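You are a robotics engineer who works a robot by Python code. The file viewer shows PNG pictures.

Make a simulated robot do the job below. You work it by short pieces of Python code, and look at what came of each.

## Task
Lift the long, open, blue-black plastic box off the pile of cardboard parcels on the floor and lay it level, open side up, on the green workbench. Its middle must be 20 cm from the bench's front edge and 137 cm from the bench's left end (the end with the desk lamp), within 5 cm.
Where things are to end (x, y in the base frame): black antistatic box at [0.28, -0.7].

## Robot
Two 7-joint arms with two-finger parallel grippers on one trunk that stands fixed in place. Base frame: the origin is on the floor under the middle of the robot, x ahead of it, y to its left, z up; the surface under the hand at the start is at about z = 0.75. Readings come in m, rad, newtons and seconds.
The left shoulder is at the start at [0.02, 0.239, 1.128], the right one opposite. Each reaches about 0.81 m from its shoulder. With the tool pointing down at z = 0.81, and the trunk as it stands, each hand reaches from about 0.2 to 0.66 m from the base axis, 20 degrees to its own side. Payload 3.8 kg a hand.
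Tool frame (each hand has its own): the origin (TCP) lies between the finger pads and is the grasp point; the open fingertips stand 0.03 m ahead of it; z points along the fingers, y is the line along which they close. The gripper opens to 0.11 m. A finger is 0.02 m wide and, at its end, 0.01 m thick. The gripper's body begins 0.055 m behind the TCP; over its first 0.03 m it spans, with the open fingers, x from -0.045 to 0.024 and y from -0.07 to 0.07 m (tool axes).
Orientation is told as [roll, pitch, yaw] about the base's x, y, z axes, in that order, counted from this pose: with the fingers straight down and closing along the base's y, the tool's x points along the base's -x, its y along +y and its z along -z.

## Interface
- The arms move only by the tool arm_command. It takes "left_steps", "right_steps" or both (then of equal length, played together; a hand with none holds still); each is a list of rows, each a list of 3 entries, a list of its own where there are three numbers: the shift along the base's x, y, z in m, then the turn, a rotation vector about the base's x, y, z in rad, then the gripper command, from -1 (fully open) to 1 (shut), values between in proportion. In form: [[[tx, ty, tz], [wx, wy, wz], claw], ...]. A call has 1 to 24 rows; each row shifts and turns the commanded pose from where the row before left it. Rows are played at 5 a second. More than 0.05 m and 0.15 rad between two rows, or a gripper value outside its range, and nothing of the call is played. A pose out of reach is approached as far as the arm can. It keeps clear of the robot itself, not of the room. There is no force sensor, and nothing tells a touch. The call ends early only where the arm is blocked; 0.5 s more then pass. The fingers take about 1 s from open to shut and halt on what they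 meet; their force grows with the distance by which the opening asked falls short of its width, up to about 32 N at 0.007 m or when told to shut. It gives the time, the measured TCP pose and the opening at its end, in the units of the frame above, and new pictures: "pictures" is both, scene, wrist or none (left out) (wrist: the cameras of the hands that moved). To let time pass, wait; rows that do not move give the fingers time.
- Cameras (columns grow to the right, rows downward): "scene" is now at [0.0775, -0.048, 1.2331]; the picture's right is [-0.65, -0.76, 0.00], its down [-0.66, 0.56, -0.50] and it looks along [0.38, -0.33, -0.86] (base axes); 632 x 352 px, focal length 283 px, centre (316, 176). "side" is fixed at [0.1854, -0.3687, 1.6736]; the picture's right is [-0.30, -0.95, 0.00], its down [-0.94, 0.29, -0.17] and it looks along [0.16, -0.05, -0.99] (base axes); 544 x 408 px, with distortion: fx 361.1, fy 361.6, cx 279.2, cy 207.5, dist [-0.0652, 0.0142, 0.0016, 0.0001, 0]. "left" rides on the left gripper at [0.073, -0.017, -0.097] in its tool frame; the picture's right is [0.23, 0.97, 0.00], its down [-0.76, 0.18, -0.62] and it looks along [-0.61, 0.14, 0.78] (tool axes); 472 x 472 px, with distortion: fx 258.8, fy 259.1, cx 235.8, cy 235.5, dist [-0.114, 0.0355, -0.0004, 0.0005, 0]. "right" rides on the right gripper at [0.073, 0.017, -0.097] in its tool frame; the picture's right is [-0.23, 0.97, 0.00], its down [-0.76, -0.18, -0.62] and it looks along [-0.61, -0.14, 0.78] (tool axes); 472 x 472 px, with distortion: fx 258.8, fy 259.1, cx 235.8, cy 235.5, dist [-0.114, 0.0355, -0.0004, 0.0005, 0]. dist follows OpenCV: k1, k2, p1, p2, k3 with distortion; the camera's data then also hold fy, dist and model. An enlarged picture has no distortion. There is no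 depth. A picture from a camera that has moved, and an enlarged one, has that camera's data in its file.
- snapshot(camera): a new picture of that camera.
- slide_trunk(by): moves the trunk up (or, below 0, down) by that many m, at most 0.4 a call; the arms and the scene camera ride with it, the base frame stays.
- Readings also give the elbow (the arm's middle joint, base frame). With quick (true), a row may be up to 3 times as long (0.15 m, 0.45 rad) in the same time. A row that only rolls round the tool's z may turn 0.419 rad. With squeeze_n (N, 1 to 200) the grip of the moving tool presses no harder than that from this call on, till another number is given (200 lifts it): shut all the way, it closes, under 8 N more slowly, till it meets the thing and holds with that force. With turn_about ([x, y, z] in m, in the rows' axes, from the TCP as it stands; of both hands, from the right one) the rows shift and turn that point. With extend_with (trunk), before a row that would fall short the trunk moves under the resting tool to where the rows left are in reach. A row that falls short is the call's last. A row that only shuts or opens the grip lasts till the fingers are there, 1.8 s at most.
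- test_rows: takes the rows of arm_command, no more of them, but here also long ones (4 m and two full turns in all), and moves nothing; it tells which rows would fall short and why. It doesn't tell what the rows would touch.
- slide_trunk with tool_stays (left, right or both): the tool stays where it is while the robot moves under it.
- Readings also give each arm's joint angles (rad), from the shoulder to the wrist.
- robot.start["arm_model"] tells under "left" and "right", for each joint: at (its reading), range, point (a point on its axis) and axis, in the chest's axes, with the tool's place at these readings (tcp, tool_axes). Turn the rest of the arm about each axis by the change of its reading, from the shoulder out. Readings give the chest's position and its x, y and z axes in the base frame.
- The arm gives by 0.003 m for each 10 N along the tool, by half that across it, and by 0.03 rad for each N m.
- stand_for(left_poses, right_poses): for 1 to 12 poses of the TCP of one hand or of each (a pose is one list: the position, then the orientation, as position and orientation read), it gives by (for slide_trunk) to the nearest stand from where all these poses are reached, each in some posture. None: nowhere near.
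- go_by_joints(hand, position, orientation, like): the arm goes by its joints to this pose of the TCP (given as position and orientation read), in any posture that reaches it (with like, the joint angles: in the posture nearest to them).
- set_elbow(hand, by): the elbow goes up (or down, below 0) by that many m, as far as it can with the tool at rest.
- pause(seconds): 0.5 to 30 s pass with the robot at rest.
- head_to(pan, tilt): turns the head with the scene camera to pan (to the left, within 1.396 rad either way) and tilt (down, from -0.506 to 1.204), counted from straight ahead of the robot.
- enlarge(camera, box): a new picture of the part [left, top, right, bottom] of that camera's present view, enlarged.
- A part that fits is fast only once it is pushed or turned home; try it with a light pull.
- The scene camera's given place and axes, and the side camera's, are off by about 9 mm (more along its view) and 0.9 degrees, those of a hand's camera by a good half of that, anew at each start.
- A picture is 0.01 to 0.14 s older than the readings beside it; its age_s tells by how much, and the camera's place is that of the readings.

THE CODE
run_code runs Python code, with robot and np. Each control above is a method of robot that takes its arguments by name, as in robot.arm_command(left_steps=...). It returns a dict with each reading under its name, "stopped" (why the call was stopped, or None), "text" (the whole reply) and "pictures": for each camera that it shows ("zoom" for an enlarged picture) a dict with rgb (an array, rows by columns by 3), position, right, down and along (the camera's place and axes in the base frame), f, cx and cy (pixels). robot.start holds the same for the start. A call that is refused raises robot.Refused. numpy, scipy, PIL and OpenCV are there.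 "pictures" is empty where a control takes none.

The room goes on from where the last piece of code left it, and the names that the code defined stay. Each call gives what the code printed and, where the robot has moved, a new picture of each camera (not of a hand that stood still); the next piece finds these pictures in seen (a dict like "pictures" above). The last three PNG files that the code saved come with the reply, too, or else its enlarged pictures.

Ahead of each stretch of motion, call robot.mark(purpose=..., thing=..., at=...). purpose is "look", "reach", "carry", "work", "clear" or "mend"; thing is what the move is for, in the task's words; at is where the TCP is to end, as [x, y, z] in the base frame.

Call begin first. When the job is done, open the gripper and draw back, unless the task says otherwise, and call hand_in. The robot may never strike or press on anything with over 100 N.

Request:
begin()

```text
The code runs in /workdir/runs/start0.
time_s: 0.0
left_position: [0.483, -0.0549, 1.0211]
left_orientation: [-0.001, -0.001, 0.001]
left_gripper_width: 0.1098
left_joint angles: [1.415, -0.112, -1.009, 1.134, 1.152, -2.011, 1.107]
left_elbow: [0.3379, 0.1768, 1.0956]
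right_position: [0.3026, -0.4669, 0.9735]
right_orientation: [0.0, -0.002, -0.001]
right_gripper_width: 0.11
right_joint angles: [0.213, 1.946, -0.363, 2.08, 1.834, -1.283, 0.365]
right_elbow: [0.026, -0.5428, 1.2393]
trunk travel left (down, up): [-0.225, 0.345]
chest position: [-0.0013, -0.0002, 1.129]
chest axes: [[1.0, -0.0004, 0.0], [0.0004, 1.0, 0.0], [0.0, 0.0, 1.0]]
head pan, tilt: [-0.703, 1.042]
at 0 s; pictures: scene, right, left, side
```

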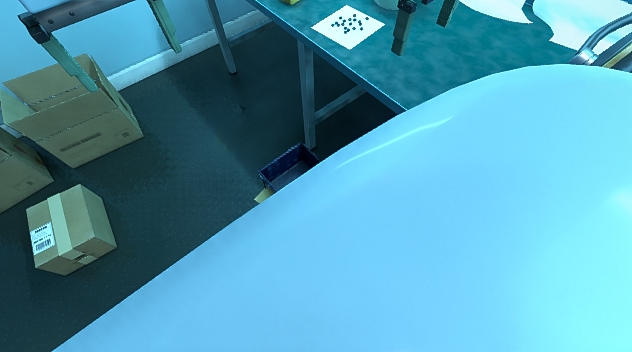

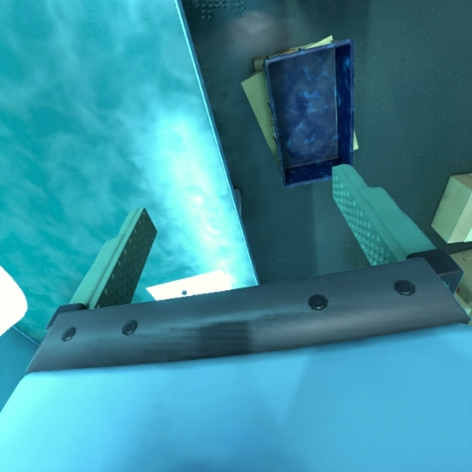

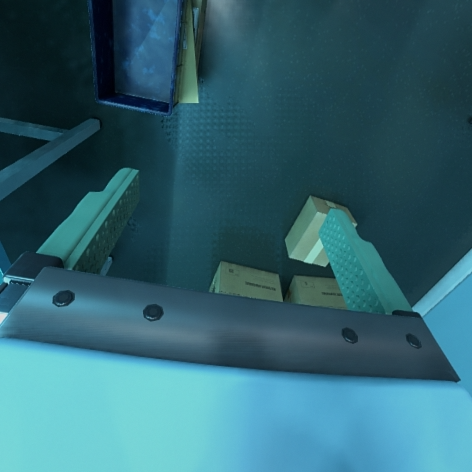

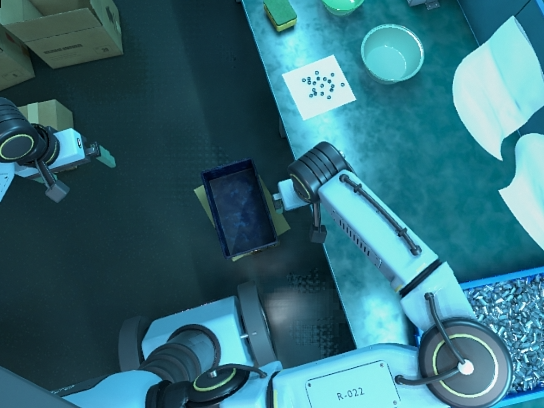

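```python
import numpy as np, cv2
from PIL import Image
S=robot.start
print(S.keys())
for k,v in S.items():
    if k not in('pictures','text'): print(k,v)
for k,p in S['pictures'].items():
    print(k,{a:b for a,b in p.items() if a!='rgb'})
def save(p,name,scale=1):
    im=Image.fromarray(p['rgb'] if isinstance(p,dict) else p)
    if scale!=1: im=im.resize((int(im.width*scale),int(im.height*scale)),Image.LANCZOS)
    im.save(name)
z1=robot.enlarge(camera='side',box=[170,135,320,285])
z2=robot.enlarge(camera='right',box=[220,20,400,200])
z3=robot.enlarge(camera='left',box=[70,0,230,160])
for z in (z1,z2,z3): print({a:b for a,b in z['pictures']['zoom'].items() if a!='rgb'}, z['pictures']['zoom']['rgb'].shape)
```

```text
dict_keys(['stopped', 'text', 'time_s', 'left_position', 'left_orientation', 'left_gripper_width', 'left_joint angles', 'left_elbow', 'right_position', 'right_orientation', 'right_gripper_width', 'right_joint angles', 'right_elbow', 'trunk travel left (down, up)', 'chest position', 'chest axes', 'head pan, tilt', 'pictures', 'arm_model'])
stopped None
time_s 0.0
left_position [0.483, -0.0549, 1.0211]
left_orientation [-0.001, -0.001, 0.001]
left_gripper_width 0.1098
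left_joint angles [1.415, -0.112, -1.009, 1.134, 1.152, -2.011, 1.107]
left_elbow [0.3379, 0.1768, 1.0956]
right_position [0.3026, -0.4669, 0.9735]
right_orientation [0.0, -0.002, -0.001]
right_gripper_width 0.11
right_joint angles [0.213, 1.946, -0.363, 2.08, 1.834, -1.283, 0.365]
right_elbow [0.026, -0.5428, 1.2393]
trunk travel left (down, up) [-0.225, 0.345]
chest position [-0.0013, -0.0002, 1.129]
chest axes [[1.0, -0.0004, 0.0], [0.0004, 1.0, 0.0], [0.0, 0.0, 1.0]]
head pan, tilt [-0.703, 1.042]
arm_model {'left': {'at': [1.41529, -0.111, -1.00915, 1.13377, 1.15227, -2.0101, 1.10654], 'range': [[-1.15192, 2.96706], [-0.40143, 2.56563], [-2.56563, 2.56563], [0.03491, 2.51327], [-2.86234, 2.86234], [-2.00713, 2.00713], [-3.00197, 3.00197]], 'point': [[0.02, 0.1698, 0.0], [0.02, 0.2388, 0.0], [0.115, 0.2281, -0.0149], [0.3363, 0.1782, -0.0336], [0.4014, 0.1087, -0.0041], [0.4836, -0.055, 0.0819], [0.4836, -0.055, 0.0269]], 'axis': [[0.0, -1.0, 0.0], [0.1549, 0.0, 0.9879], [-0.9819, 0.1108, 0.1539], [-0.1894, -0.5294, -0.827], [-0.4064, 0.809, -0.4248], [-0.8937, -0.4487, 0.0004], [0.0006, -0.0003, 1.0]], 'slides': [False, False, False, False, False, False, False], 'tcp': [0.4835, -0.0549, -0.1081], 'tool_axes': [[-1.0, -0.001, 0.0006], [-0.001, 1.0, 0.0003], [-0.0006, 0.0003, -1.0]]}, 'right': {'at': [0.21328, 1.94517, -0.36355, 2.08061, 1.83452, -1.28212, 0.3646], 'range': [[-1.15192, 2.96706], [-0.40143, 2.56563], [-2.56563, 2.56563], [0.03491, 2.51327], [-2.86234, 2.86234], [-2.00713, 2.00713], [-3.00197, 3.00197]], 'point': [[0.02, -0.1698, 0.0], [0.02, -0.2388, 0.0], [0.0125, -0.3288, 0.0346], [0.0241, -0.5427, 0.1115], [0.1217, -0.5362, 0.0919], [0.3031, -0.4673, 0.0344], [0.3031, -0.4673, -0.0206]], 'axis': [[0.0, -1.0, 0.0], [-0.9773, 0.0, -0.2117], [-0.0774,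 -0.9307, 0.3574], [0.1634, 0.3418, 0.9255], [0.8963, 0.3406, -0.284], [0.3555, -0.9347, 0.0008], [0.0009, -0.0005, -1.0]], 'slides': [False, False, False, False, False, False, False], 'tcp': [0.3032, -0.4674, -0.1556], 'tool_axes': [[-1.0, 0.0011, -0.0009], [0.0011, 1.0, -0.0005], [0.0009, -0.0005, -1.0]]}}
scene {'position': array([ 0.0775, -0.048 ,  1.2331]), 'right': array([-0.6474, -0.7621,  0.    ]), 'down': array([-0.6579,  0.5588, -0.5049]), 'along': array([ 0.3848, -0.3269, -0.8632]), 'f': 282.7, 'cx': 316.0, 'cy': 176.0, 'age_s': 0.036}
right {'position': array([ 0.2307, -0.4509,  1.0707]), 'right': array([ 2.292e-01,  9.734e-01, -2.000e-04]), 'down': array([ 0.7605, -0.179 ,  0.6242]), 'along': array([ 0.6075, -0.1432, -0.7813]), 'f': 258.8, 'cx': 235.8, 'cy': 235.5, 'fy': 259.1, 'dist': array([-0.114 ,  0.0355, -0.0004,  0.0005,  0.    ]), 'model': 'radial', 'age_s': 0.025}
left {'position': array([ 0.4086, -0.0725,  1.1172]), 'right': array([-0.2272,  0.9738,  0.0013]), 'down': array([0.7619, 0.177 , 0.6231]), 'along': array([ 0.6065,  0.1426, -0.7822]), 'f': 258.8, 'cx': 235.8, 'cy': 235.5, 'fy': 259.1, 'dist': array([-0.114 ,  0.0355, -0.0004,  0.0005,  0.    ]), 'model': 'radial', 'age_s': 0.048}
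side {'position': array([ 0.1854, -0.3687,  1.6736]), 'right': array([-0.2978, -0.9546,  0.    ]), 'down': array([-0.941 ,  0.2936, -0.1685]), 'along': array([ 0.1608, -0.0502, -0.9857]), 'f': 361.1, 'cx': 279.2, 'cy': 207.5, 'fy': 361.6, 'dist': array([-0.0652,  0.0142,  0.0016,  0.0001,  0.    ]), 'model': 'radial', 'age_s': 0.112}
{'position': array([ 0.1854, -0.3687,  1.6736]), 'right': array([-0.2978, -0.9546,  0.    ]), 'down': array([-0.941 ,  0.2936, -0.1685]), 'along': array([ 0.1608, -0.0502, -0.9857]), 'f': 979.1, 'cx': 365.7, 'cy': 198.2, 'age_s': 0.112} (410, 544, 3)
{'position': array([ 0.2307, -0.4509,  1.0707]), 'right': array([ 2.292e-01,  9.734e-01, -2.000e-04]), 'down': array([ 0.7605, -0.179 ,  0.6242]), 'along': array([ 0.6075, -0.1432, -0.7813]), 'f': 610.6, 'cx': 44.0, 'cy': 555.8, 'age_s': 0.025} (472, 472, 3)
{'position': array([ 0.4086, -0.0725,  1.1172]), 'right': array([-0.2272,  0.9738,  0.0013]), 'down': array([0.7619, 0.177 , 0.6231]), 'along': array([ 0.6065,  0.1426, -0.7822]), 'f': 669.3, 'cx': 479.6, 'cy': 668.8, 'age_s': 0.048} (472, 472, 3)
at 0 s; pictures: 002_zoom.png, 003_zoom.png, 004_zoom.png
```

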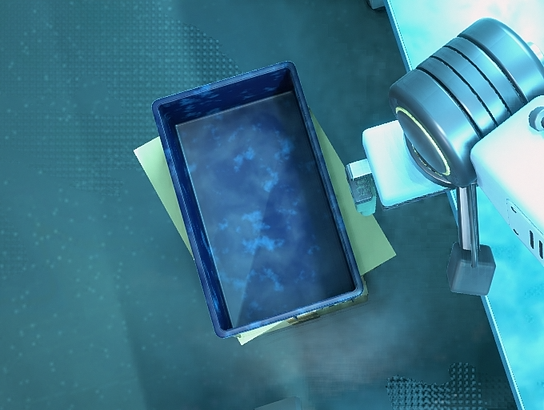

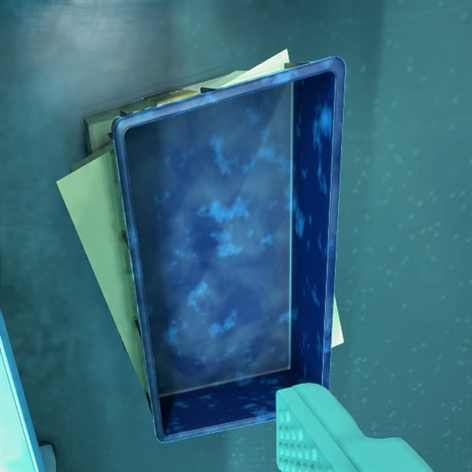

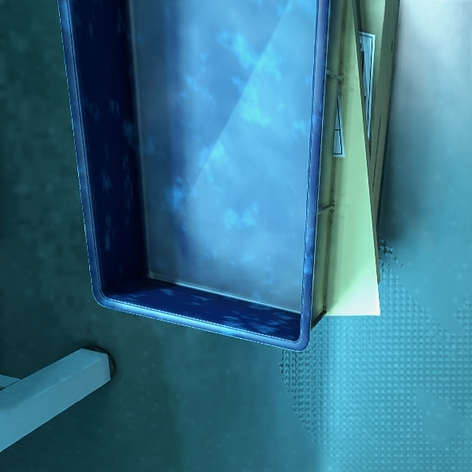

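```python
def ray(p,u,v):
    fy=p.get('fy',p['f'])
    if 'dist' in p:
        K=np.array([[p['f'],0,p['cx']],[0,fy,p['cy']],[0,0,1]])
        xy=cv2.undistortPoints(np.array([[[u,v]]],float),K,np.array(p['dist']))[0,0]
    else: xy=np.array([(u-p['cx'])/p['f'],(v-p['cy'])/fy])
    d=p['along']+xy[0]*p['right']+xy[1]*p['down']
    return np.array(p['position']),d/np.linalg.norm(d)
def proj(p,X):
    X=np.atleast_2d(np.array(X,float))-p['position']
    c=np.stack([X@p['right'],X@p['down'],X@p['along']],1)
    K=np.array([[p['f'],0,p['cx']],[0,p.get('fy',p['f']),p['cy']],[0,0,1]])
    return cv2.projectPoints(c,np.zeros(3),np.zeros(3),K,np.array(p.get('dist',np.zeros(5))))[0][:,0]
def tri(*rs):
    A=np.zeros((3,3));b=np.zeros(3)
    for o,d in rs:
        M=np.eye(3)-np.outer(d,d);A+=M;b+=M@o
    X=np.linalg.solve(A,b)
    return X,[round(float(np.linalg.norm(np.cross(X-o,d))),4) for o,d in rs]
def onz(p,u,v,z):
    o,d=ray(p,u,v); return o+d*(z-o[2])/d[2]
np.set_printoptions(precision=4,suppress=True)
a,b,c=[z['pictures']['zoom'] for z in (z1,z2,z3)]
print('++',tri(ray(a,151,101),ray(c,306,352)))
print('+-',tri(ray(a,293,59),ray(b,158,444),ray(c,96,305)))
print('--',tri(ray(a,366,291),ray(b,111,118)))
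print('-+',tri(ray(a,219,340),ray(b,346,54)))
print('floor +-',tri(ray(a,294,92),ray(b,160,395),ray(c,148,278)))
print('floor ++',tri(ray(a,176,125),ray(b,290,368)))
print('parcel',tri(ray(a,134,150),ray(b,343,343),ray(c,380,315)))
print('parcel',tri(ray(a,396,255),ray(b,56,181)))
print('parcel',tri(ray(a,241,345),ray(b,288,48)))
P=S['pictures']
for uv in [(243,5),(290,150),(325,250),(355,345)]:
    print('edge',onz(P['side'],*uv,0.75))
for uv in [(178,3),(215,130),(258,284)]:
    print('edge r',onz(P['right'],*uv,0.75))
save(P['side'],'side.png',2.5);save(P['scene'],'scene.png',2)
print(proj(P['side'],[0.28,-0.7,0.75]))
```

```text
++ (array([ 0.6058, -0.1993,  0.4086]), [0.0031, 0.0031])
+- (array([ 0.6091, -0.3972,  0.4047]), [0.0056, 0.0016, 0.0042])
-- (array([ 0.2797, -0.3983,  0.3671]), [0.001, 0.001])
-+ (array([ 0.2769, -0.1974,  0.3945]), [0.0039, 0.0039])
floor +- (array([ 0.5936, -0.3829,  0.311 ]), [0.0075, 0.0035, 0.0076])
floor ++ (array([ 0.5911, -0.2127,  0.3134]), [0.0026, 0.0026])
parcel (array([ 0.5815, -0.1428,  0.2956]), [0.0048, 0.0022, 0.0027])
parcel (array([ 0.3248, -0.4584,  0.2842]), [0.0045, 0.0045])
parcel (array([ 0.2685, -0.2085,  0.2715]), [0.0031, 0.0031])
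edge [ 0.9447 -0.494   0.75  ]
edge [ 0.4762 -0.4897  0.75  ]
edge [ 0.1966 -0.4945  0.75  ]
edge [-0.0466 -0.4918  0.75  ]
edge r [ 0.1872 -0.4983  0.75  ]
edge r [ 0.3149 -0.4968  0.75  ]
edge r [ 0.6028 -0.4958  0.75  ]
[[388.9379 195.8593]]
at 0 s; pictures: side.png, scene.png
```

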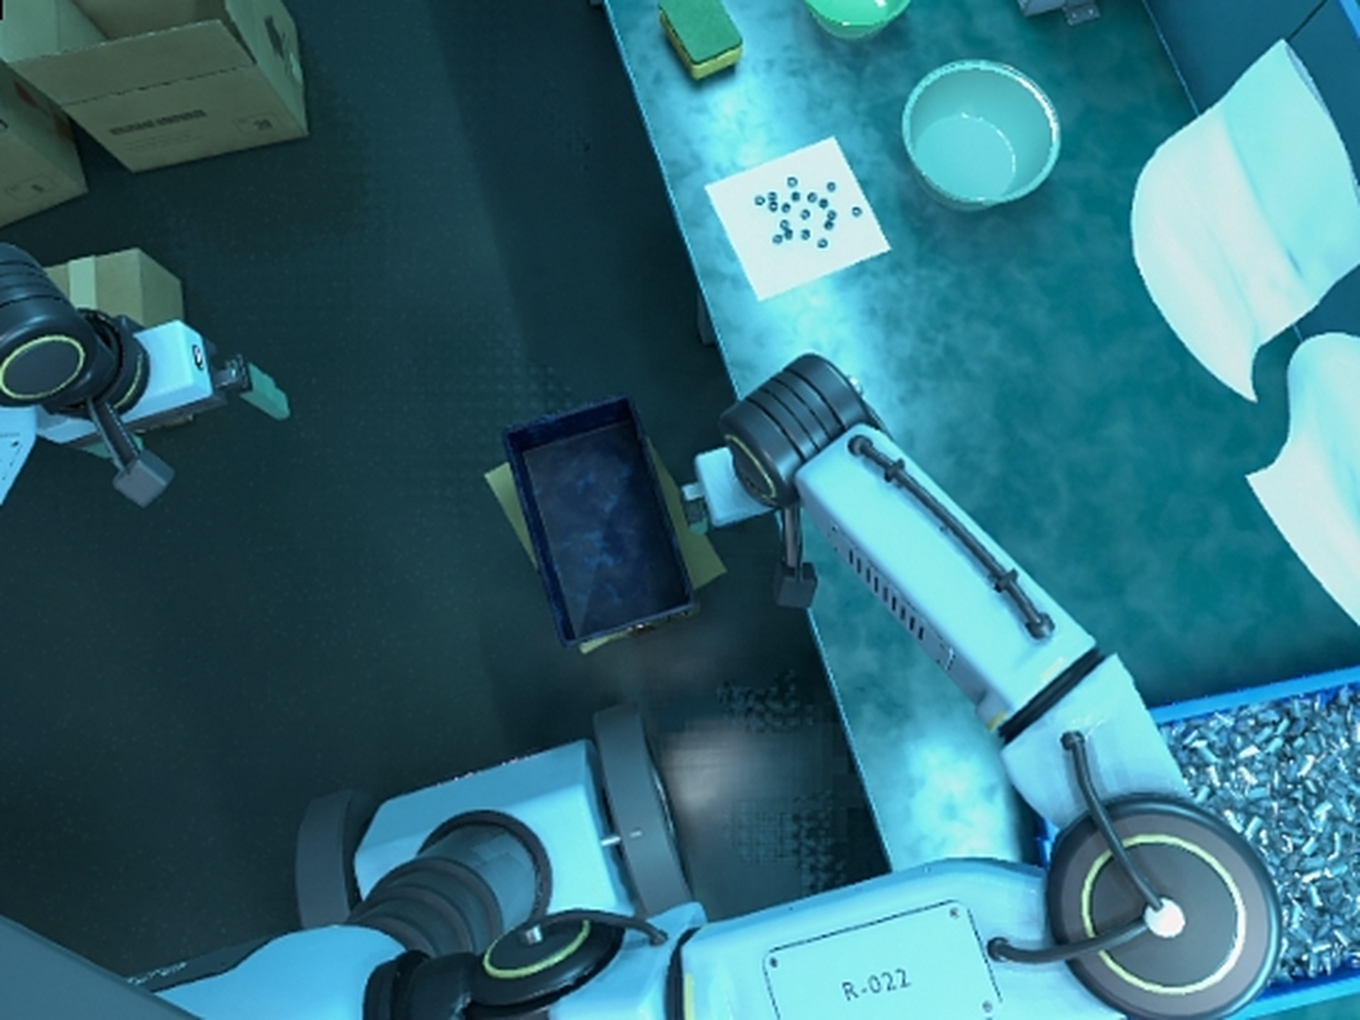

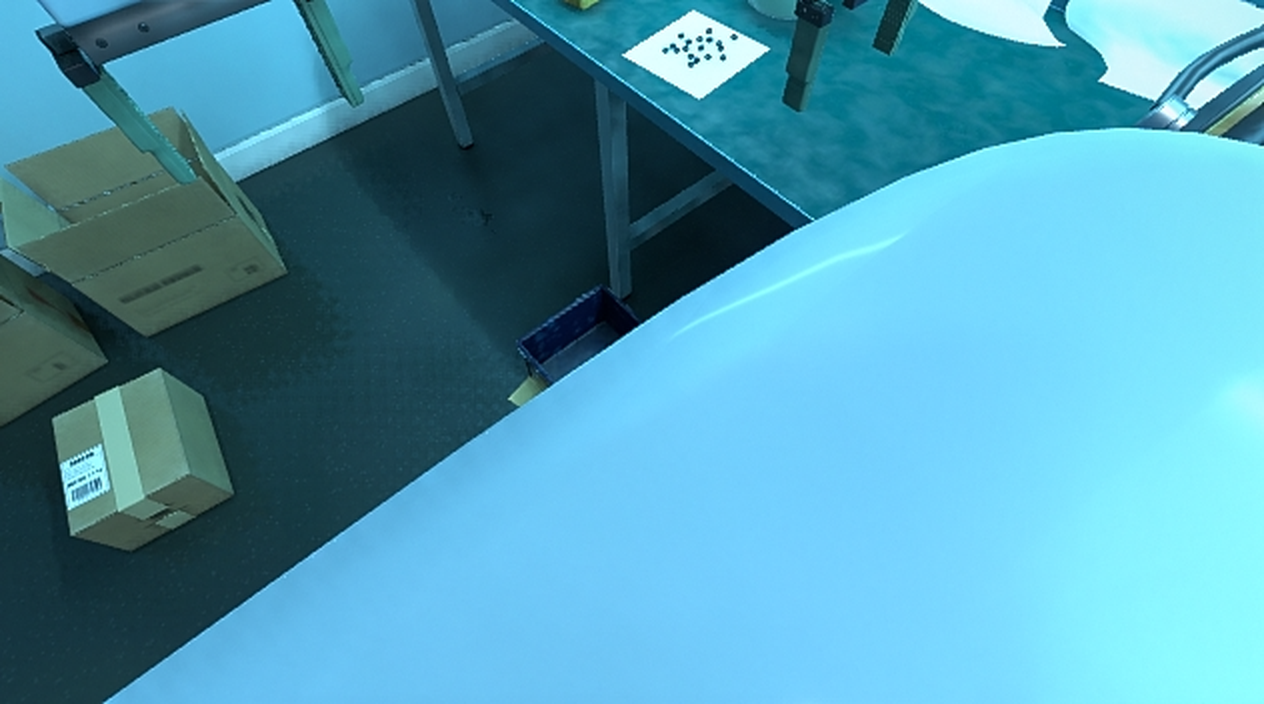

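```python
z4=robot.enlarge(camera='left',box=[140,0,220,80])
z5=robot.enlarge(camera='left',box=[130,55,210,135])
z6=robot.enlarge(camera='scene',box=[240,130,340,210])
for z in (z4,z5,z6): print({a:b for a,b in z['pictures']['zoom'].items() if a!='rgb'}, z['pictures']['zoom']['rgb'].shape)
for n,uv in dict(tray1=(461,283),tray2=(543,267),tray3=(415,330),paper1=(303,119),paper2=(356,100),cloth=(499,190),cloth2=(502,160),cloth3=(452,90),bowl=(392,82)).items():
    print(n,onz(P['side'],*uv,0.75),onz(P['side'],*uv,0.8))
```

```text
{'position': array([ 0.4086, -0.0725,  1.1172]), 'right': array([-0.2272,  0.9738,  0.0013]), 'down': array([0.7619, 0.177 , 0.6231]), 'along': array([ 0.6065,  0.1426, -0.7822]), 'f': 1285.7, 'cx': 537.0, 'cy': 1274.8, 'age_s': 0.048} (472, 472, 3)
{'position': array([ 0.4086, -0.0725,  1.1172]), 'right': array([-0.2272,  0.9738,  0.0013]), 'down': array([0.7619, 0.177 , 0.6231]), 'along': array([ 0.6065,  0.1426, -0.7822]), 'f': 1348.3, 'cx': 599.5, 'cy': 1004.1, 'age_s': 0.048} (472, 472, 3)
{'position': array([ 0.0775, -0.048 ,  1.2331]), 'right': array([-0.6474, -0.7621,  0.    ]), 'down': array([-0.6579,  0.5588, -0.5049]), 'along': array([ 0.3848, -0.3269, -0.8632]), 'f': 1243.7, 'cx': 430.4, 'cy': 202.4, 'age_s': 0.036} (352, 632, 3)
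tray1 [ 0.0123 -0.8003  0.75  ] [ 0.0217 -0.7769  0.8   ]
tray2 [-0.0181 -1.0261  0.75  ] [-0.0071 -0.9905  0.8   ]
tray3 [-0.059  -0.6464  0.75  ] [-0.0458 -0.6314  0.8   ]
paper1 [ 0.5499 -0.5503  0.75  ] [ 0.5301 -0.5405  0.8   ]
paper2 [ 0.5602 -0.7078  0.75  ] [ 0.54   -0.6895  0.8   ]
cloth [ 0.2066 -0.9923  0.75  ] [ 0.2055 -0.9586  0.8   ]
cloth2 [ 0.2811 -1.0345  0.75  ] [ 0.2759 -0.9984  0.8   ]
cloth3 [ 0.5116 -0.9797  0.75  ] [ 0.4939 -0.9466  0.8   ]
bowl [ 0.5825 -0.8239  0.75  ] [ 0.561  -0.7992  0.8   ]
at 0 s; pictures: 005_zoom.png, 006_zoom.png, 007_zoom.png
```

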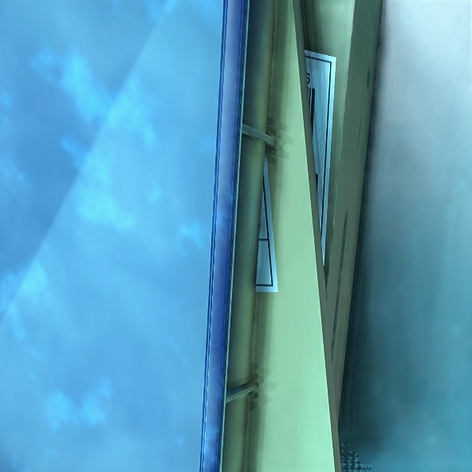

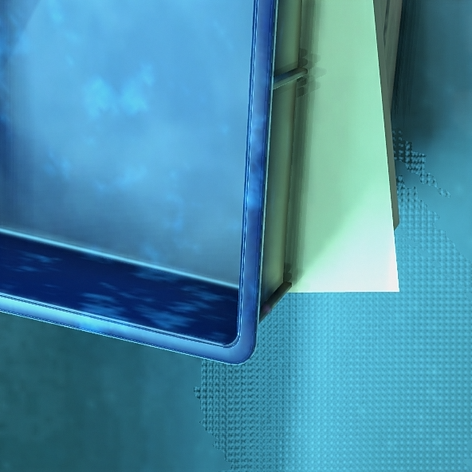

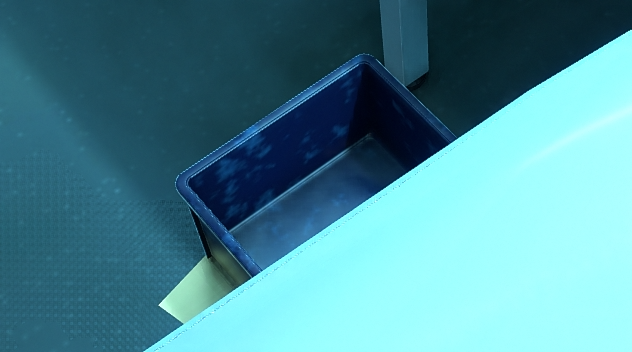

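```python
d,e,f_=[z['pictures']['zoom'] for z in (z4,z5,z6)]
print('++',tri(ray(a,151,101),ray(e,253,367),ray(f_,173,181)))
print('+-',tri(ray(a,293,59),ray(b,158,444),ray(c,96,305),ray(f_,364,51)))
print('++ bottom',tri(ray(e,291,290),ray(f_,210,260)))
print('parcel',tri(ray(a,134,150),ray(b,343,343),ray(e,399,292),ray(f_,159,305)))
print('floor +-',tri(ray(a,294,92),ray(b,160,395),ray(c,148,278),ray(f_,368,134)))
for uv in [(242,130),(226,395)]: print('rib',onz(d,*uv,0.40))
for uv in [(269,138),(256,385)]: print('rib bottom',onz(d,*uv,0.295))
for uv in [(215,236),(236,236)]: print('rim',onz(d,*uv,0.405))
for n,p,uvs in (('side',a,[(151,101),(293,59),(366,291),(219,340)]),('right',b,[(158,444),(111,118),(346,54)]),('left',c,[(306,352),(96,305)])):
    print(n,[onz(p,*uv,0.403) for uv in uvs])
print(robot.stand_for(right_poses=[[0.445,-0.205,0.375,0,0,0]]))
print(robot.stand_for(right_poses=[[0.28,-0.605,0.83,0,0,0],[0.28,-0.605,0.9,0,0,0],[0.4,-0.25,0.9,0,0,0]]))
```

```text
++ (array([ 0.6025, -0.2065,  0.4037]), [0.0082, 0.0109, 0.0181])
+- (array([ 0.603 , -0.4007,  0.4098]), [0.0045, 0.0048, 0.0106, 0.0166])
++ bottom (array([ 0.6129, -0.2249,  0.2218]), [0.0123, 0.0123])
parcel (array([ 0.5734, -0.1501,  0.3078]), [0.0067, 0.0042, 0.0115, 0.0196])
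floor +- (array([ 0.5873, -0.3865,  0.3172]), [0.0027, 0.0067, 0.0135, 0.0171])
rib [ 0.398  -0.2004  0.4   ]
rib [ 0.4917 -0.1995  0.4   ]
rib bottom [ 0.3964 -0.2062  0.295 ]
rib bottom [ 0.4959 -0.2031  0.295 ]
rim [ 0.4351 -0.2078  0.405 ]
rim [ 0.433 -0.199  0.405]
side [array([ 0.6044, -0.1983,  0.403 ]), array([ 0.6038, -0.3965,  0.403 ]), array([ 0.2761, -0.3974,  0.403 ]), array([ 0.2724, -0.1984,  0.403 ])]
right [array([ 0.6117, -0.3977,  0.403 ]), array([ 0.2782, -0.4009,  0.403 ]), array([ 0.2802, -0.2005,  0.403 ])]
left [array([ 0.6106, -0.2009,  0.403 ]), array([ 0.614 , -0.3983,  0.403 ])]
{'stopped': None, 'text': 'by: -0.2', 'by': -0.2, 'pictures': {}}
{'stopped': None, 'text': 'by: 0.0', 'by': 0.0, 'pictures': {}}
at 0 s; pictures: scene, side
```

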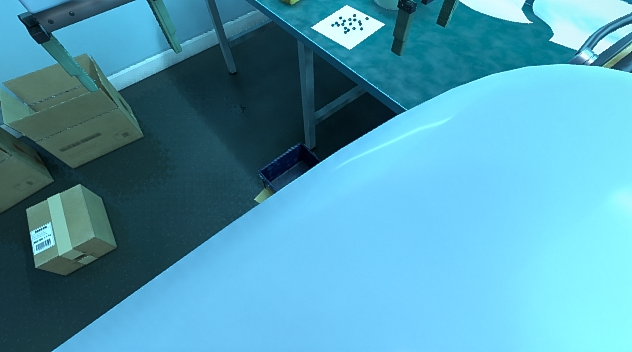

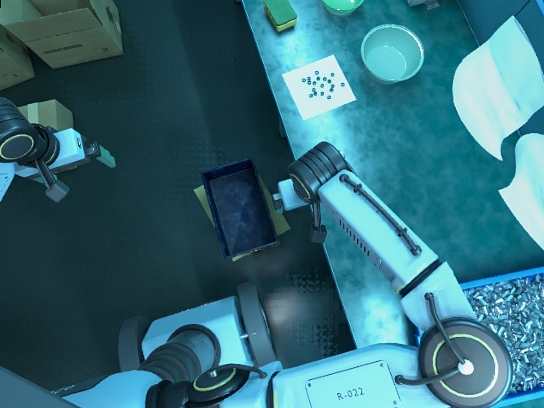

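```python
from scipy.spatial.transform import Rotation as Rot
from scipy.interpolate import CubicSpline
def claw(w): return float(np.clip(1-2*w/0.11,-1,1))
def prof(n,ramp=3):
    v=np.array([min(1,(i+.7)/ramp,(n-i-.3)/ramp) for i in range(n)]); return np.r_[0,np.cumsum(v)]/v.sum()
def rows_path(pts,n,c0,c1=None,rot=(0,0,0),ramp=3):
    pts=np.array(pts,float); c1=c0 if c1 is None else c1
    s=prof(n,ramp)
    L=np.r_[0,np.cumsum(np.linalg.norm(np.diff(pts,axis=0),axis=1))]
    Q=np.stack([np.interp(s*L[-1],L,pts[:,k]) for k in range(3)],1)
    R=[[list(map(float,Q[i+1]-Q[i])),list(map(float,np.array(rot)*(s[i+1]-s[i]))),float(c0+(c1-c0)*s[i+1])] for i in range(n)]
    assert max(np.linalg.norm(r[0]) for r in R)<=0.05, max(np.linalg.norm(r[0]) for r in R)
    return R
def show(r):
    for k,v in r.items():
        if k not in('pictures','text'): print(k,v)
p0=np.array(S['right_position'])
R=rows_path([p0,[0.445,-0.204,0.69]],12,-1,claw(0.07))
t=robot.test_rows(right_steps=R); print(t['text'])
if 'short' not in t['text'] or True:
    pass
```

```text
right hand would fall short: row 8, 9, 10, 11, 12 (row 8: joint 1, 2 at its end (1 is at the shoulder); short by 0.007 m and 0.0 rad; another posture of the arm reaches the last pose; with extend_with the robot looks for a place from which the rows are in reach)
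at 0 s; pictures: scene, side
```

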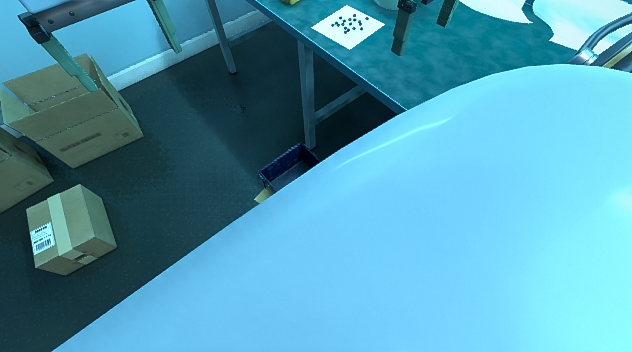

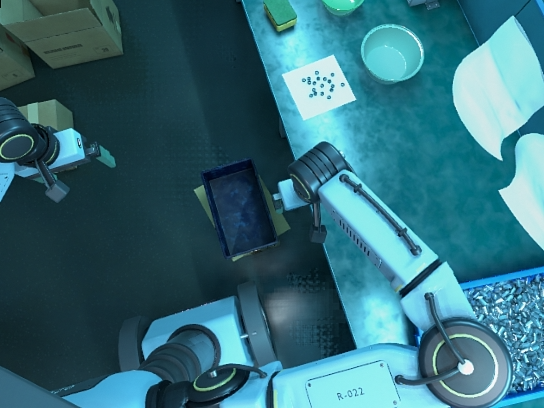

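```python
from scipy.optimize import least_squares
AM=S['arm_model']
def fk(q,hand='right',chest=np.array([-0.0013,-0.0002,1.129])):
    m=AM[hand]; Rm=np.eye(3); t=np.zeros(3); pts=[]
    for i in range(7):
        p=np.array(m['point'][i]); ax=np.array(m['axis'][i]); ax=ax/np.linalg.norm(ax)
        pts.append(Rm@p+t+chest)
        Ri=Rot.from_rotvec(ax*(q[i]-m['at'][i])).as_matrix()
        t=t+Rm@(p-Ri@p); Rm=Rm@Ri
    return Rm@np.array(m['tcp'])+t+chest, Rm@np.array(m['tool_axes']).T, np.array(pts)
R0=np.diag([-1.,1,-1])
rng_=np.array(AM['right']['range'])
def ik(pos,q0,ori=(0,0,0),dz=0,w=1e-3):
    Rt=Rot.from_euler('xyz',ori).as_matrix()@R0
    ch=np.array([-0.0013,-0.0002,1.129+dz])
    def r(q):
        p,Rm,_=fk(q,chest=ch)
        return np.r_[p-pos,0.3*Rot.from_matrix(Rm@Rt.T).as_rotvec(),w*(q-q0)]
    s=least_squares(r,np.clip(q0,rng_[:,0]+1e-3,rng_[:,1]-1e-3),bounds=(rng_[:,0],rng_[:,1]))
    return s.x,np.linalg.norm(s.fun[:6]),fk(s.x,chest=ch)[2][3]
q_s=np.array(S['right_joint angles'])
rs=np.random.RandomState(0)
for pos,dz in (([0.445,-0.204,0.69],0),([0.445,-0.204,0.368],-0.225),([0.28,-0.604,0.83],0),([0.3026,-0.4669,0.9735],0)):
    print(pos,dz); sols=[]
    for k in range(40):
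        q,err,el=ik(np.array(pos),rs.uniform(rng_[:,0],rng_[:,1]) if k else q_s,dz=dz)
        if err<1e-3: sols.append((q,el))
    sols.sort(key=lambda s:s[0][1])
    for q,el in sols[::2]: print('  ',q.round(2),el.round(3))
```

```text
[0.445, -0.204, 0.69] 0
   [ 0.39 -0.4   0.38  1.5  -0.5  -1.72 -0.32] [ 0.158 -0.123  0.861]
   [ 0.39 -0.4   0.38  1.5  -0.5  -1.72 -0.32] [ 0.158 -0.123  0.861]
   [ 0.34 -0.23  0.16  1.5   2.86  1.79  3.  ] [ 0.15  -0.169  0.842]
   [ 0.37  0.17 -0.32  1.5   0.28 -1.8   0.31] [ 0.16  -0.286  0.841]
   [ 1.63  0.36 -2.57  1.5   1.77 -0.61  1.01] [ 0.327 -0.336  1.121]
   [ 1.63  0.36 -2.57  1.5   1.77 -0.61  1.01] [ 0.327 -0.336  1.121]
   [ 0.47  0.37 -0.6   1.5  -2.58  1.7  -2.61] [ 0.179 -0.341  0.867]
   [ 0.53  0.45 -0.74  1.5   0.67 -1.64  0.61] [ 0.19  -0.36   0.883]
   [ 0.65  0.54 -0.95  1.5  -2.32  1.54 -2.42] [ 0.207 -0.383  0.909]
   [ 1.36  0.58 -2.07  1.5  -1.73  0.96 -2.12] [ 0.294 -0.393  1.056]
   [ 0.8   0.61 -1.2   1.5   0.97 -1.42  0.82] [ 0.228 -0.4    0.941]
   [ 1.18  0.63 -1.79  1.5   1.26 -1.12  0.97] [ 0.273 -0.406  1.018]
   [ 1.    0.64 -1.51  1.5   1.13 -1.26  0.91] [ 0.252 -0.408  0.982]
[0.445, -0.204, 0.368] -0.225
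   [ 1.35 -0.4   2.56  1.17  1.25  0.51  2.45] [ 0.309 -0.128  0.813]
   [ 1.35 -0.4   2.56  1.17  1.25  0.51  2.45] [ 0.309 -0.128  0.813]
   [ 1.35 -0.4   2.56  1.17  1.25  0.51  2.45] [ 0.309 -0.128  0.813]
   [ 1.35 -0.4   2.56  1.17  1.25  0.51  2.45] [ 0.309 -0.128  0.813]
   [ 0.43 -0.4   0.58  1.17 -0.56 -1.38 -0.32] [ 0.167 -0.128  0.639]
   [ 1.35 -0.4   2.57  1.17  1.25  0.51  2.45] [ 0.309 -0.129  0.814]
   [ 0.35 -0.25  0.28  1.17 -0.33 -1.46 -0.16] [ 0.154 -0.168  0.619]
   [ 0.33 -0.07 -0.    1.17 -0.07 -1.5   0.03] [ 0.151 -0.215  0.609]
   [ 0.36  0.12 -0.32  1.17  0.22 -1.48  0.24] [ 0.158 -0.269  0.613]
   [ 0.39  0.2  -0.47  1.17  0.35 -1.46  0.33] [ 0.165 -0.29   0.62 ]
   [ 1.32  0.3  -2.48  1.17 -1.39  0.58 -2.25] [ 0.317 -0.316  0.804]
   [ 0.51  0.36 -0.81  1.17 -2.52  1.36 -2.62] [ 0.189 -0.332  0.645]
   [ 1.19  0.41 -2.16  1.17 -1.66  0.76 -2.24] [ 0.296 -0.346  0.775]
   [ 0.72  0.47 -1.25  1.17  0.91 -1.19  0.7 ] [ 0.224 -0.36   0.685]
   [ 0.76  0.48 -1.32  1.17  0.95 -1.16  0.72] [ 0.229 -0.363  0.692]
[0.28, -0.604, 0.83] 0
   [ 1.17  0.12  1.56  1.66 -1.18 -1.66 -1.76] [ 0.31  -0.307  1.005]
   [0.79 0.18 1.24 1.66 2.38 2.   1.62] [ 0.246 -0.326  0.916]
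   [ 0.78  0.19  1.23  1.66 -0.75 -2.01 -1.51] [ 0.244 -0.327  0.914]
   [1.83 0.31 2.12 1.66 1.33 0.94 1.32] [ 0.312 -0.361  1.191]
   [ 2.31  0.69  2.47  1.66 -2.86 -0.48 -1.17] [ 0.209 -0.459  1.272]
   [ 2.41  0.79  2.52  1.66 -0.1   0.46  2.27] [ 0.179 -0.48   1.273]
   [ 2.46  0.84  2.54  1.66  2.86 -0.48 -0.73] [ 0.165 -0.49   1.272]
   [ 2.52  0.89  2.57  1.66 -0.45  0.5   2.55] [ 0.15  -0.5    1.269]
   [-0.33  1.04  0.54  1.66  1.08 -1.76 -0.18] [-0.005 -0.525  0.979]
   [ 2.97  1.23  2.57  1.66  1.94 -0.82 -0.12] [ 0.059 -0.549  1.215]
   [ 1.28  1.7  -1.66  1.66  1.57 -1.19 -0.04] [ 0.005 -0.562  1.13 ]
   [ 0.73  1.71 -1.19  1.66  1.64 -1.11 -0.05] [ 0.014 -0.562  1.15 ]
   [ 0.46  1.74 -0.97  1.66  1.69 -1.06 -0.05] [ 0.021 -0.561  1.163]
   [ 0.1   1.8  -0.71  1.66  1.79 -0.96 -0.07] [ 0.035 -0.557  1.186]
   [-0.22  1.93 -0.56  1.66 -1.17  0.8   3.  ] [ 0.065 -0.546  1.22 ]
   [-0.63  2.25 -0.58  1.66  2.7  -0.5  -0.61] [ 0.151 -0.499  1.269]
   [-0.68  2.3  -0.6   1.66  2.86 -0.48 -0.73] [ 0.165 -0.49   1.272]
[0.3026, -0.4669, 0.9735] 0
   [ 1.57 -0.3   1.46  2.08  1.52  1.67  1.36] [ 0.335 -0.171  1.132]
   [ 1.93 -0.28  1.8   2.08  1.32  1.3   1.42] [ 0.318 -0.177  1.236]
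   [ 2.32 -0.12  2.16  2.08  0.99  0.89  1.62] [ 0.266 -0.226  1.337]
   [2.54 0.06 2.35 2.08 0.63 0.68 1.91] [ 0.218 -0.279  1.381]
   [-0.04  1.26  0.38  2.08  1.45 -2.01  0.42] [ 0.043 -0.55   1.041]
   [-0.8   1.47  0.97  2.08  1.59 -1.75  0.43] [ 0.024 -0.562  1.111]
   [ 1.55  1.65 -1.44  2.08  1.63 -1.67  0.43] [ 0.021 -0.563  1.133]
   [ 1.44  1.66 -1.33  2.08 -1.51  1.66 -2.71] [ 0.021 -0.563  1.136]
   [ 1.29  1.66 -1.2   2.08  1.64 -1.64  0.43] [ 0.02  -0.563  1.14 ]
   [ 1.02  1.68 -0.94  2.08  1.66 -1.61  0.42] [ 0.02  -0.562  1.149]
   [ 0.43  1.79 -0.46  2.08  1.74 -1.46  0.4 ] [ 0.019 -0.556  1.192]
   [-0.09  2.35 -0.4   2.08 -0.95  0.86 -3.  ] [ 0.065 -0.476  1.344]
   [-0.22  2.57 -0.48  2.08  2.5  -0.68 -0.11] [ 0.101 -0.426  1.38 ]
   [-0.22  2.57 -0.48  2.08  2.5  -0.68 -0.11] [ 0.101 -0.426  1.38 ]
at 0 s; pictures: none, as the robot has not moved
```

```python
for like in ([0.8,0.61,-1.2,1.5,0.97,-1.42,0.82],[0.6,0.5,-0.85,1.5,0.75,-1.6,0.66]):
    qg,err,el=ik(np.array([0.445,-0.204,0.69]),np.array(like)); print(qg,err,el)
    for s in np.linspace(0,1,11):
        p,Rm,pts=fk(q_s+(qg-q_s)*s)
        tips=[p+Rm@np.array([0,k*0.065,0.03]) for k in (-1,1)]
        print(round(s,1),p.round(3),Rot.from_matrix(Rm@R0.T).as_euler('xyz').round(2),'tip',tips[0].round(3),'elb',pts[3].round(3),'wr',pts[5].round(3))
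# the far part of the job with the trunk higher
for dz in (0.1,0.15,0.2,0.25):
    print('dz',dz)
    q=np.array([0.8,0.61,-1.2,1.5,0.97,-1.42,0.82])
    for pos in ([0.42,-0.22,0.9],[0.36,-0.35,0.9],[0.31,-0.5,0.89],[0.28,-0.604,0.87],[0.28,-0.604,0.825]):
        q,err,el=ik(np.array(pos),q,dz=dz); print('  ',pos,q.round(2),round(err,4),el.round(3))
```

```text
[ 0.8025  0.6066 -1.2007  1.4965  0.967  -1.4188  0.8183] 3.914100581173267e-08 [ 0.2279 -0.4001  0.9417]
0.0 [ 0.302 -0.468  0.974] [-0. -0. -0.] tip [ 0.302 -0.533  0.944] elb [ 0.023 -0.543  1.241] wr [ 0.302 -0.468  1.164]
0.1 [ 0.312 -0.476  0.939] [ 0.04 -0.01 -0.07] tip [ 0.307 -0.54   0.907] elb [ 0.027 -0.555  1.198] wr [ 0.309 -0.484  1.129]
0.2 [ 0.323 -0.476  0.902] [ 0.08 -0.   -0.13] tip [ 0.315 -0.538  0.867] elb [ 0.036 -0.561  1.156] wr [ 0.32  -0.491  1.091]
0.3 [ 0.335 -0.466  0.863] [ 0.11  0.01 -0.17] tip [ 0.324 -0.527  0.826] elb [ 0.051 -0.561  1.114] wr [ 0.334 -0.487  1.052]
0.4 [ 0.349 -0.448  0.824] [ 0.13  0.03 -0.19] tip [ 0.337 -0.507  0.786] elb [ 0.07  -0.554  1.075] wr [ 0.35  -0.472  1.013]
0.5 [ 0.364 -0.421  0.788] [ 0.13  0.05 -0.19] tip [ 0.351 -0.48   0.75 ] elb [ 0.092 -0.541  1.04 ] wr [ 0.369 -0.447  0.976]
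0.6 [ 0.381 -0.386  0.757] [ 0.13  0.06 -0.18] tip [ 0.367 -0.445  0.719] elb [ 0.118 -0.523  1.009] wr [ 0.388 -0.412  0.945]
0.7 [ 0.397 -0.346  0.73 ] [ 0.11  0.07 -0.15] tip [ 0.385 -0.406  0.693] elb [ 0.145 -0.499  0.983] wr [ 0.407 -0.369  0.919]
0.8 [ 0.414 -0.301  0.71 ] [ 0.09  0.06 -0.11] tip [ 0.405 -0.363  0.675] elb [ 0.173 -0.47   0.963] wr [ 0.423 -0.319  0.899]
0.9 [ 0.43  -0.253  0.697] [ 0.05  0.04 -0.06] tip [ 0.425 -0.317  0.664] elb [ 0.201 -0.437  0.949] wr [ 0.436 -0.263  0.886]
1.0 [ 0.445 -0.204  0.69 ] [ 0. -0. -0.] tip [ 0.445 -0.269  0.66 ] elb [ 0.228 -0.4    0.942] wr [ 0.445 -0.204  0.88 ]
[ 0.5922  0.4971 -0.8466  1.4965  0.7483 -1.5898  0.6704] 6.302188502952954e-08 [ 0.199  -0.3733  0.896 ]
0.0 [ 0.302 -0.468  0.974] [-0. -0. -0.] tip [ 0.302 -0.533  0.944] elb [ 0.023 -0.543  1.241] wr [ 0.302 -0.468  1.164]
0.1 [ 0.315 -0.477  0.941] [ 0.02 -0.02 -0.04] tip [ 0.313 -0.541  0.91 ] elb [ 0.03  -0.556  1.196] wr [ 0.312 -0.481  1.131]
0.2 [ 0.329 -0.477  0.905] [ 0.05 -0.02 -0.07] tip [ 0.325 -0.541  0.872] elb [ 0.04  -0.561  1.15 ] wr [ 0.324 -0.486  1.095]
0.3 [ 0.343 -0.47   0.868] [ 0.06 -0.02 -0.1 ] tip [ 0.337 -0.533  0.834] elb [ 0.054 -0.56   1.106] wr [ 0.339 -0.482  1.057]
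0.4 [ 0.358 -0.454  0.83 ] [ 0.08 -0.01 -0.11] tip [ 0.351 -0.516  0.795] elb [ 0.071 -0.552  1.063] wr [ 0.355 -0.469  1.019]
0.5 [ 0.374 -0.43   0.794] [ 0.08  0.   -0.12] tip [ 0.366 -0.492  0.759] elb [ 0.09  -0.536  1.022] wr [ 0.373 -0.445  0.983]
0.6 [ 0.39  -0.397  0.761] [ 0.08  0.02 -0.12] tip [ 0.382 -0.459  0.726] elb [ 0.112 -0.514  0.986] wr [ 0.391 -0.413  0.951]
0.7 [ 0.405 -0.357  0.733] [ 0.07  0.02 -0.1 ] tip [ 0.398 -0.42   0.699] elb [ 0.134 -0.486  0.955] wr [ 0.408 -0.371  0.923]
0.8 [ 0.42  -0.311  0.712] [ 0.05  0.03 -0.07] tip [ 0.414 -0.374  0.678] elb [ 0.157 -0.453  0.929] wr [ 0.424 -0.321  0.901]
0.9 [ 0.433 -0.259  0.697] [ 0.03  0.02 -0.04] tip [ 0.43  -0.323  0.665] elb [ 0.179 -0.415  0.91 ] wr [ 0.437 -0.265  0.887]
1.0 [ 0.445 -0.204  0.69 ] [-0.  0.  0.] tip [ 0.445 -0.269  0.66 ] elb [ 0.199 -0.373  0.896] wr [ 0.445 -0.204  0.88 ]
dz 0.1
   [0.42, -0.22, 0.9] [ 0.9   0.77 -1.12  1.83  1.11 -1.64  0.94] 0.0 [ 0.222 -0.444  1.083]
   [0.36, -0.35, 0.9] [ 0.78  1.2  -1.08  2.    1.22 -1.44  0.75] 0.0 [ 0.127 -0.531  1.139]
   [0.31, -0.5, 0.89] [ 0.69  1.55 -1.16  1.86  1.41 -1.13  0.34] 0.0 [ 0.048 -0.561  1.212]
   [0.28, -0.604, 0.87] [ 0.64  1.62 -1.23  1.58  1.61 -0.98 -0.05] 0.0 [ 0.034 -0.562  1.225]
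   [0.28, -0.604, 0.825] [ 0.6   1.53 -1.27  1.48  1.6  -0.9  -0.06] 0.0 [ 0.049 -0.56   1.2  ]
dz 0.15
   [0.42, -0.22, 0.9] [ 0.83  0.74 -1.16  1.75  1.03 -1.54  0.9 ] 0.0 [ 0.215 -0.437  1.115]
   [0.36, -0.35, 0.9] [ 0.71  1.15 -1.13  1.92  1.14 -1.34  0.74] 0.0 [ 0.129 -0.523  1.169]
   [0.31, -0.5, 0.89] [ 0.61  1.47 -1.17  1.77  1.35 -1.04  0.34] 0.0 [ 0.062 -0.557  1.237]
   [0.28, -0.604, 0.87] [ 0.54  1.52 -1.22  1.47  1.59 -0.89 -0.06] 0.0 [ 0.05  -0.56   1.246]
   [0.28, -0.604, 0.825] [ 0.5   1.42 -1.24  1.35  1.59 -0.83 -0.1 ] 0.0 [ 0.064 -0.553  1.216]
dz 0.2
   [0.42, -0.22, 0.9] [ 0.77  0.7  -1.19  1.64  0.97 -1.43  0.86] 0.0 [ 0.211 -0.426  1.147]
   [0.36, -0.35, 0.9] [ 0.65  1.09 -1.17  1.8   1.07 -1.25  0.71] 0.0 [ 0.133 -0.512  1.198]
   [0.31, -0.5, 0.89] [ 0.54  1.37 -1.19  1.65  1.3  -0.96  0.33] 0.0 [ 0.074 -0.55   1.257]
   [0.28, -0.604, 0.87] [ 0.45  1.4  -1.18  1.34  1.58 -0.83 -0.1 ] 0.0 [ 0.064 -0.552  1.26 ]
   [0.28, -0.604, 0.825] [ 0.43  1.28 -1.19  1.18  1.58 -0.78 -0.17] 0.0 [ 0.078 -0.54   1.226]
dz 0.25
   [0.42, -0.22, 0.9] [ 0.72  0.64 -1.22  1.5   0.93 -1.33  0.81] 0.0 [ 0.208 -0.41   1.18 ]
   [0.36, -0.35, 0.9] [ 0.6   1.01 -1.2   1.67  1.02 -1.15  0.68] 0.0 [ 0.137 -0.498  1.224]
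   [0.31, -0.5, 0.89] [ 0.48  1.26 -1.19  1.51  1.27 -0.89  0.29] 0.0 [ 0.086 -0.538  1.274]
   [0.28, -0.604, 0.87] [ 0.38  1.26 -1.13  1.16  1.56 -0.79 -0.17] 0.0 [ 0.076 -0.538  1.269]
   [0.28, -0.604, 0.825] [ 0.38  1.12 -1.13  0.96  1.59 -0.76 -0.29] 0.0 [ 0.091 -0.517  1.23 ]
at 0 s; pictures: none, as the robot has not moved
```

```python
def bench_d(X):
    return np.hypot(max(0,X[1]+0.5),max(0,X[2]-0.75))
for pos in ([0.445,-0.204,0.74],[0.445,-0.204,0.77],[0.445,-0.21,0.80]):
  for like in ([0.8,0.61,-1.2,1.5,0.97,-1.42,0.82],[0.7,0.55,-0.9,1.6,0.8,-1.65,0.7]):
    qg,err,el=ik(np.array(pos),np.array(like))
    dm=9
    for s in np.linspace(0,1,41):
        p,Rm,pts=fk(q_s+(qg-q_s)*s)
        dm=min(dm,bench_d(p+Rm@np.array([0,-0.065,0.03])),bench_d(p+Rm@np.array([0,-0.07,-0.055])))
    print(pos,qg.round(2),el.round(3),'clear',round(dm,3))
```

```text
[0.445, -0.204, 0.74] [ 0.86  0.65 -1.17  1.61  1.02 -1.53  0.86] [ 0.233 -0.413  0.959] clear 0.037
[0.445, -0.204, 0.74] [ 0.67  0.56 -0.88  1.61  0.84 -1.68  0.75] [ 0.211 -0.39   0.917] clear 0.035
[0.445, -0.204, 0.77] [ 0.89  0.67 -1.15  1.67  1.06 -1.59  0.88] [ 0.236 -0.418  0.97 ] clear 0.05
[0.445, -0.204, 0.77] [ 0.7   0.57 -0.86  1.67  0.88 -1.75  0.77] [ 0.217 -0.394  0.925] clear 0.048
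[0.445, -0.21, 0.8] [ 0.93  0.7  -1.12  1.72  1.1  -1.64  0.9 ] [ 0.238 -0.426  0.982] clear 0.063
[0.445, -0.21, 0.8] [ 0.74  0.59 -0.83  1.72  0.92 -1.81  0.79] [ 0.221 -0.401  0.935] clear 0.061
at 0 s; pictures: none, as the robot has not moved
```

```python
robot.mark(purpose='reach',thing='blue-black plastic box',at=[0.445,-0.204,0.37])
qg,err,el=ik(np.array([0.44,-0.235,0.80]),np.array([0.8,0.65,-1.0,1.72,1.0,-1.7,0.83]))
r=robot.go_by_joints(hand='right',position=[0.44,-0.235,0.80],orientation=[0,0,0],like=[float(x) for x in qg]); show(r)
p=np.array(r['right_position'])
R=rows_path([p,[0.445,-0.204,0.69]],5,-1,claw(0.07),ramp=2)
t=robot.test_rows(right_steps=R); print(t['text'])
if r['stopped'] is None and 'fall short' not in t['text']:
    r=robot.arm_command(right_steps=R); show(r)
```

```text
stopped None
time_s 2.9
left_position [0.4829, -0.0549, 1.0213]
left_orientation [-0.001, -0.001, 0.001]
left_gripper_width 0.1098
left_joint angles [1.415, -0.112, -1.009, 1.133, 1.152, -2.011, 1.107]
left_elbow [0.3379, 0.1768, 1.0956]
right_position [0.4389, -0.2342, 0.801]
right_orientation [-0.002, 0.0, 0.0]
right_gripper_width 0.11
right_joint angles [0.827, 0.73, -0.979, 1.756, 1.052, -1.7, 0.829]
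right_elbow [0.2215, -0.4351, 0.9651]
trunk travel left (down, up) [-0.225, 0.345]
chest position [-0.0014, -0.0002, 1.1292]
chest axes [[1.0, 0.0001, 0.0001], [-0.0001, 1.0, 0.0], [-0.0001, 0.0, 1.0]]
head pan, tilt [-0.703, 1.042]
every row is in reach
stopped None
time_s 4.4
left_position [0.4829, -0.0549, 1.0212]
left_orientation [-0.001, -0.001, 0.001]
left_gripper_width 0.1098
left_joint angles [1.415, -0.112, -1.009, 1.133, 1.152, -2.011, 1.107]
left_elbow [0.3379, 0.1768, 1.0956]
right_position [0.4445, -0.2046, 0.6882]
right_orientation [0.003, 0.001, -0.002]
right_gripper_width 0.0702
right_joint angles [0.714, 0.583, -1.065, 1.508, 0.894, -1.482, 0.773]
right_elbow [0.2164, -0.397, 0.9253]
right joints allow a turn about the tool's z of [3.142, -4.014]
trunk travel left (down, up) [-0.225, 0.345]
chest position [-0.0013, -0.0002, 1.1292]
chest axes [[1.0, 0.0, 0.0], [0.0, 1.0, 0.0], [0.0, 0.0, 1.0]]
head pan, tilt [-0.703, 1.042]
at 4 s; pictures: scene, right, side
```

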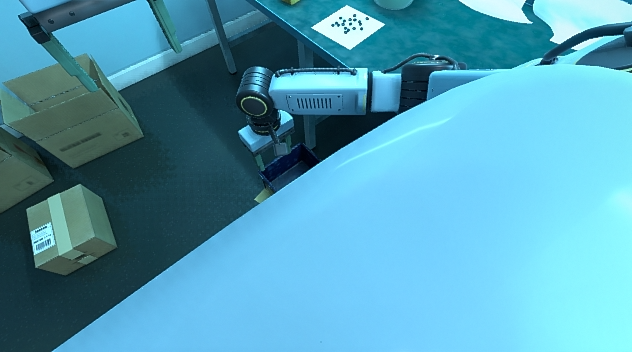

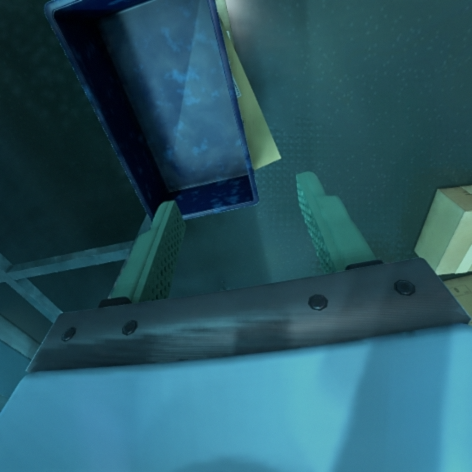

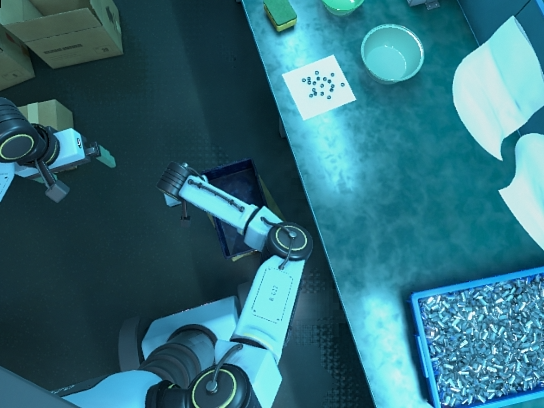

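```python
v1=seen['right']; side1=seen['side']
z7=robot.enlarge(camera='right',box=[150,120,300,240]); g=z7['pictures']['zoom']
z8=robot.enlarge(camera='right',box=[130,250,250,310]); 
z9=robot.enlarge(camera='side',box=[270,40,370,130]); h=z9['pictures']['zoom']
for X in ([0.61,-0.2,0.403],[0.61,-0.398,0.403],[0.28,-0.4,0.403],[0.58,-0.144,0.295]): print(X,proj(g,X),proj(v1,X))
print('paper',tri(ray(P['side'],303,119.5),ray(P['right'],146,288)), tri(ray(P['side'],282,75),ray(P['right'],231,276)))
print('paper',onz(P['right'],146,288,0.75),onz(P['right'],221,270,0.75))
```

```text
[0.61, -0.2, 0.403] [[343.8283 312.6758]] [[259.7293 203.356 ]]
[0.61, -0.398, 0.403] [[ 19.8081 377.3097]] [[154.4762 224.6195]]
[0.28, -0.4, 0.403] [[-383.0097 -365.208 ]] [[41.2062  3.8073]]
[0.58, -0.144, 0.295] [[409.1943 167.8916]] [[280.638 156.782]]
paper (array([ 0.4529, -0.5571,  0.8983]), [0.0516, 0.0516]) (array([ 0.8193, -0.5911,  0.5153]), [0.0137, 0.0137])
paper [ 0.5667 -0.7087  0.75  ] [ 0.5504 -0.5533  0.75  ]
at 4 s; pictures: 017_zoom.png, 018_zoom.png, 019_zoom.png
```

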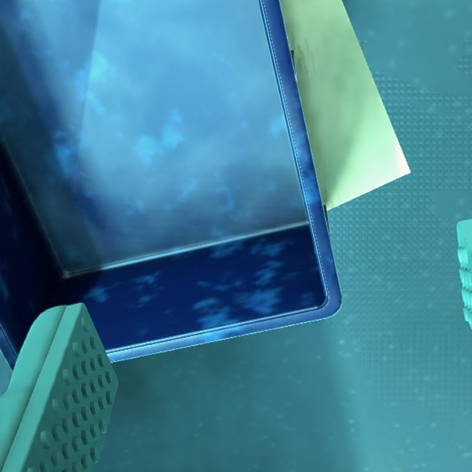

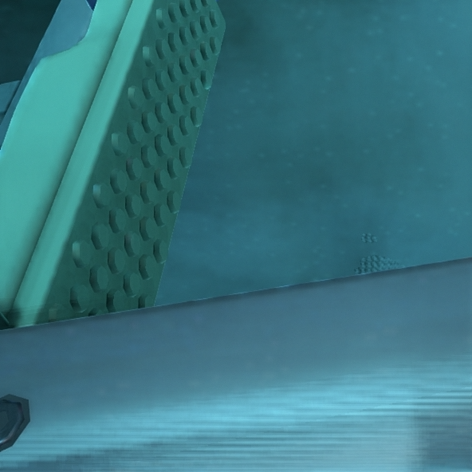

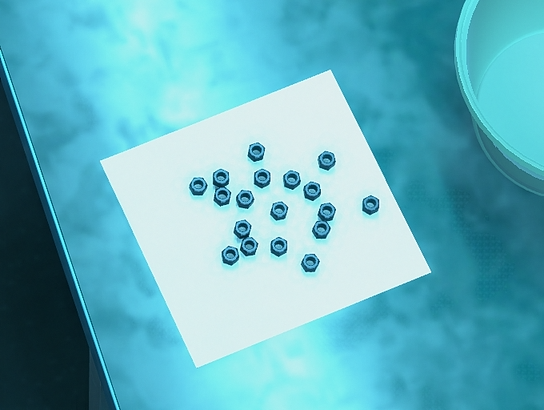

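```python
r=robot.slide_trunk(by=-0.22); show(r)
p=np.array(r['right_position'])
R=rows_path([p,[0.445,-0.204,0.37]],5,claw(0.07),ramp=2)
t=robot.test_rows(right_steps=R); print(t['text'])
```

```text
stopped None
time_s 7.7
left_position [0.4835, -0.0552, 0.8007]
left_orientation [-0.001, -0.001, 0.001]
left_gripper_width 0.1098
left_joint angles [1.417, -0.112, -1.011, 1.133, 1.154, -2.009, 1.107]
left_elbow [0.3342, 0.1754, 0.8774]
right_position [0.4453, -0.2052, 0.4691]
right_orientation [0.003, -0.001, -0.002]
right_gripper_width 0.0702
right_joint angles [0.726, 0.586, -1.084, 1.504, 0.902, -1.471, 0.778]
right_elbow [0.218, -0.3955, 0.7067]
trunk travel left (down, up) [-0.005, 0.565]
chest position [0.0003, 0.001, 0.9083]
chest axes [[1.0, 0.0, -0.0001], [0.0, 1.0, 0.0], [0.0001, 0.0, 1.0]]
head pan, tilt [-0.703, 1.042]
every row is in reach
at 8 s; pictures: scene, right, left, side
```

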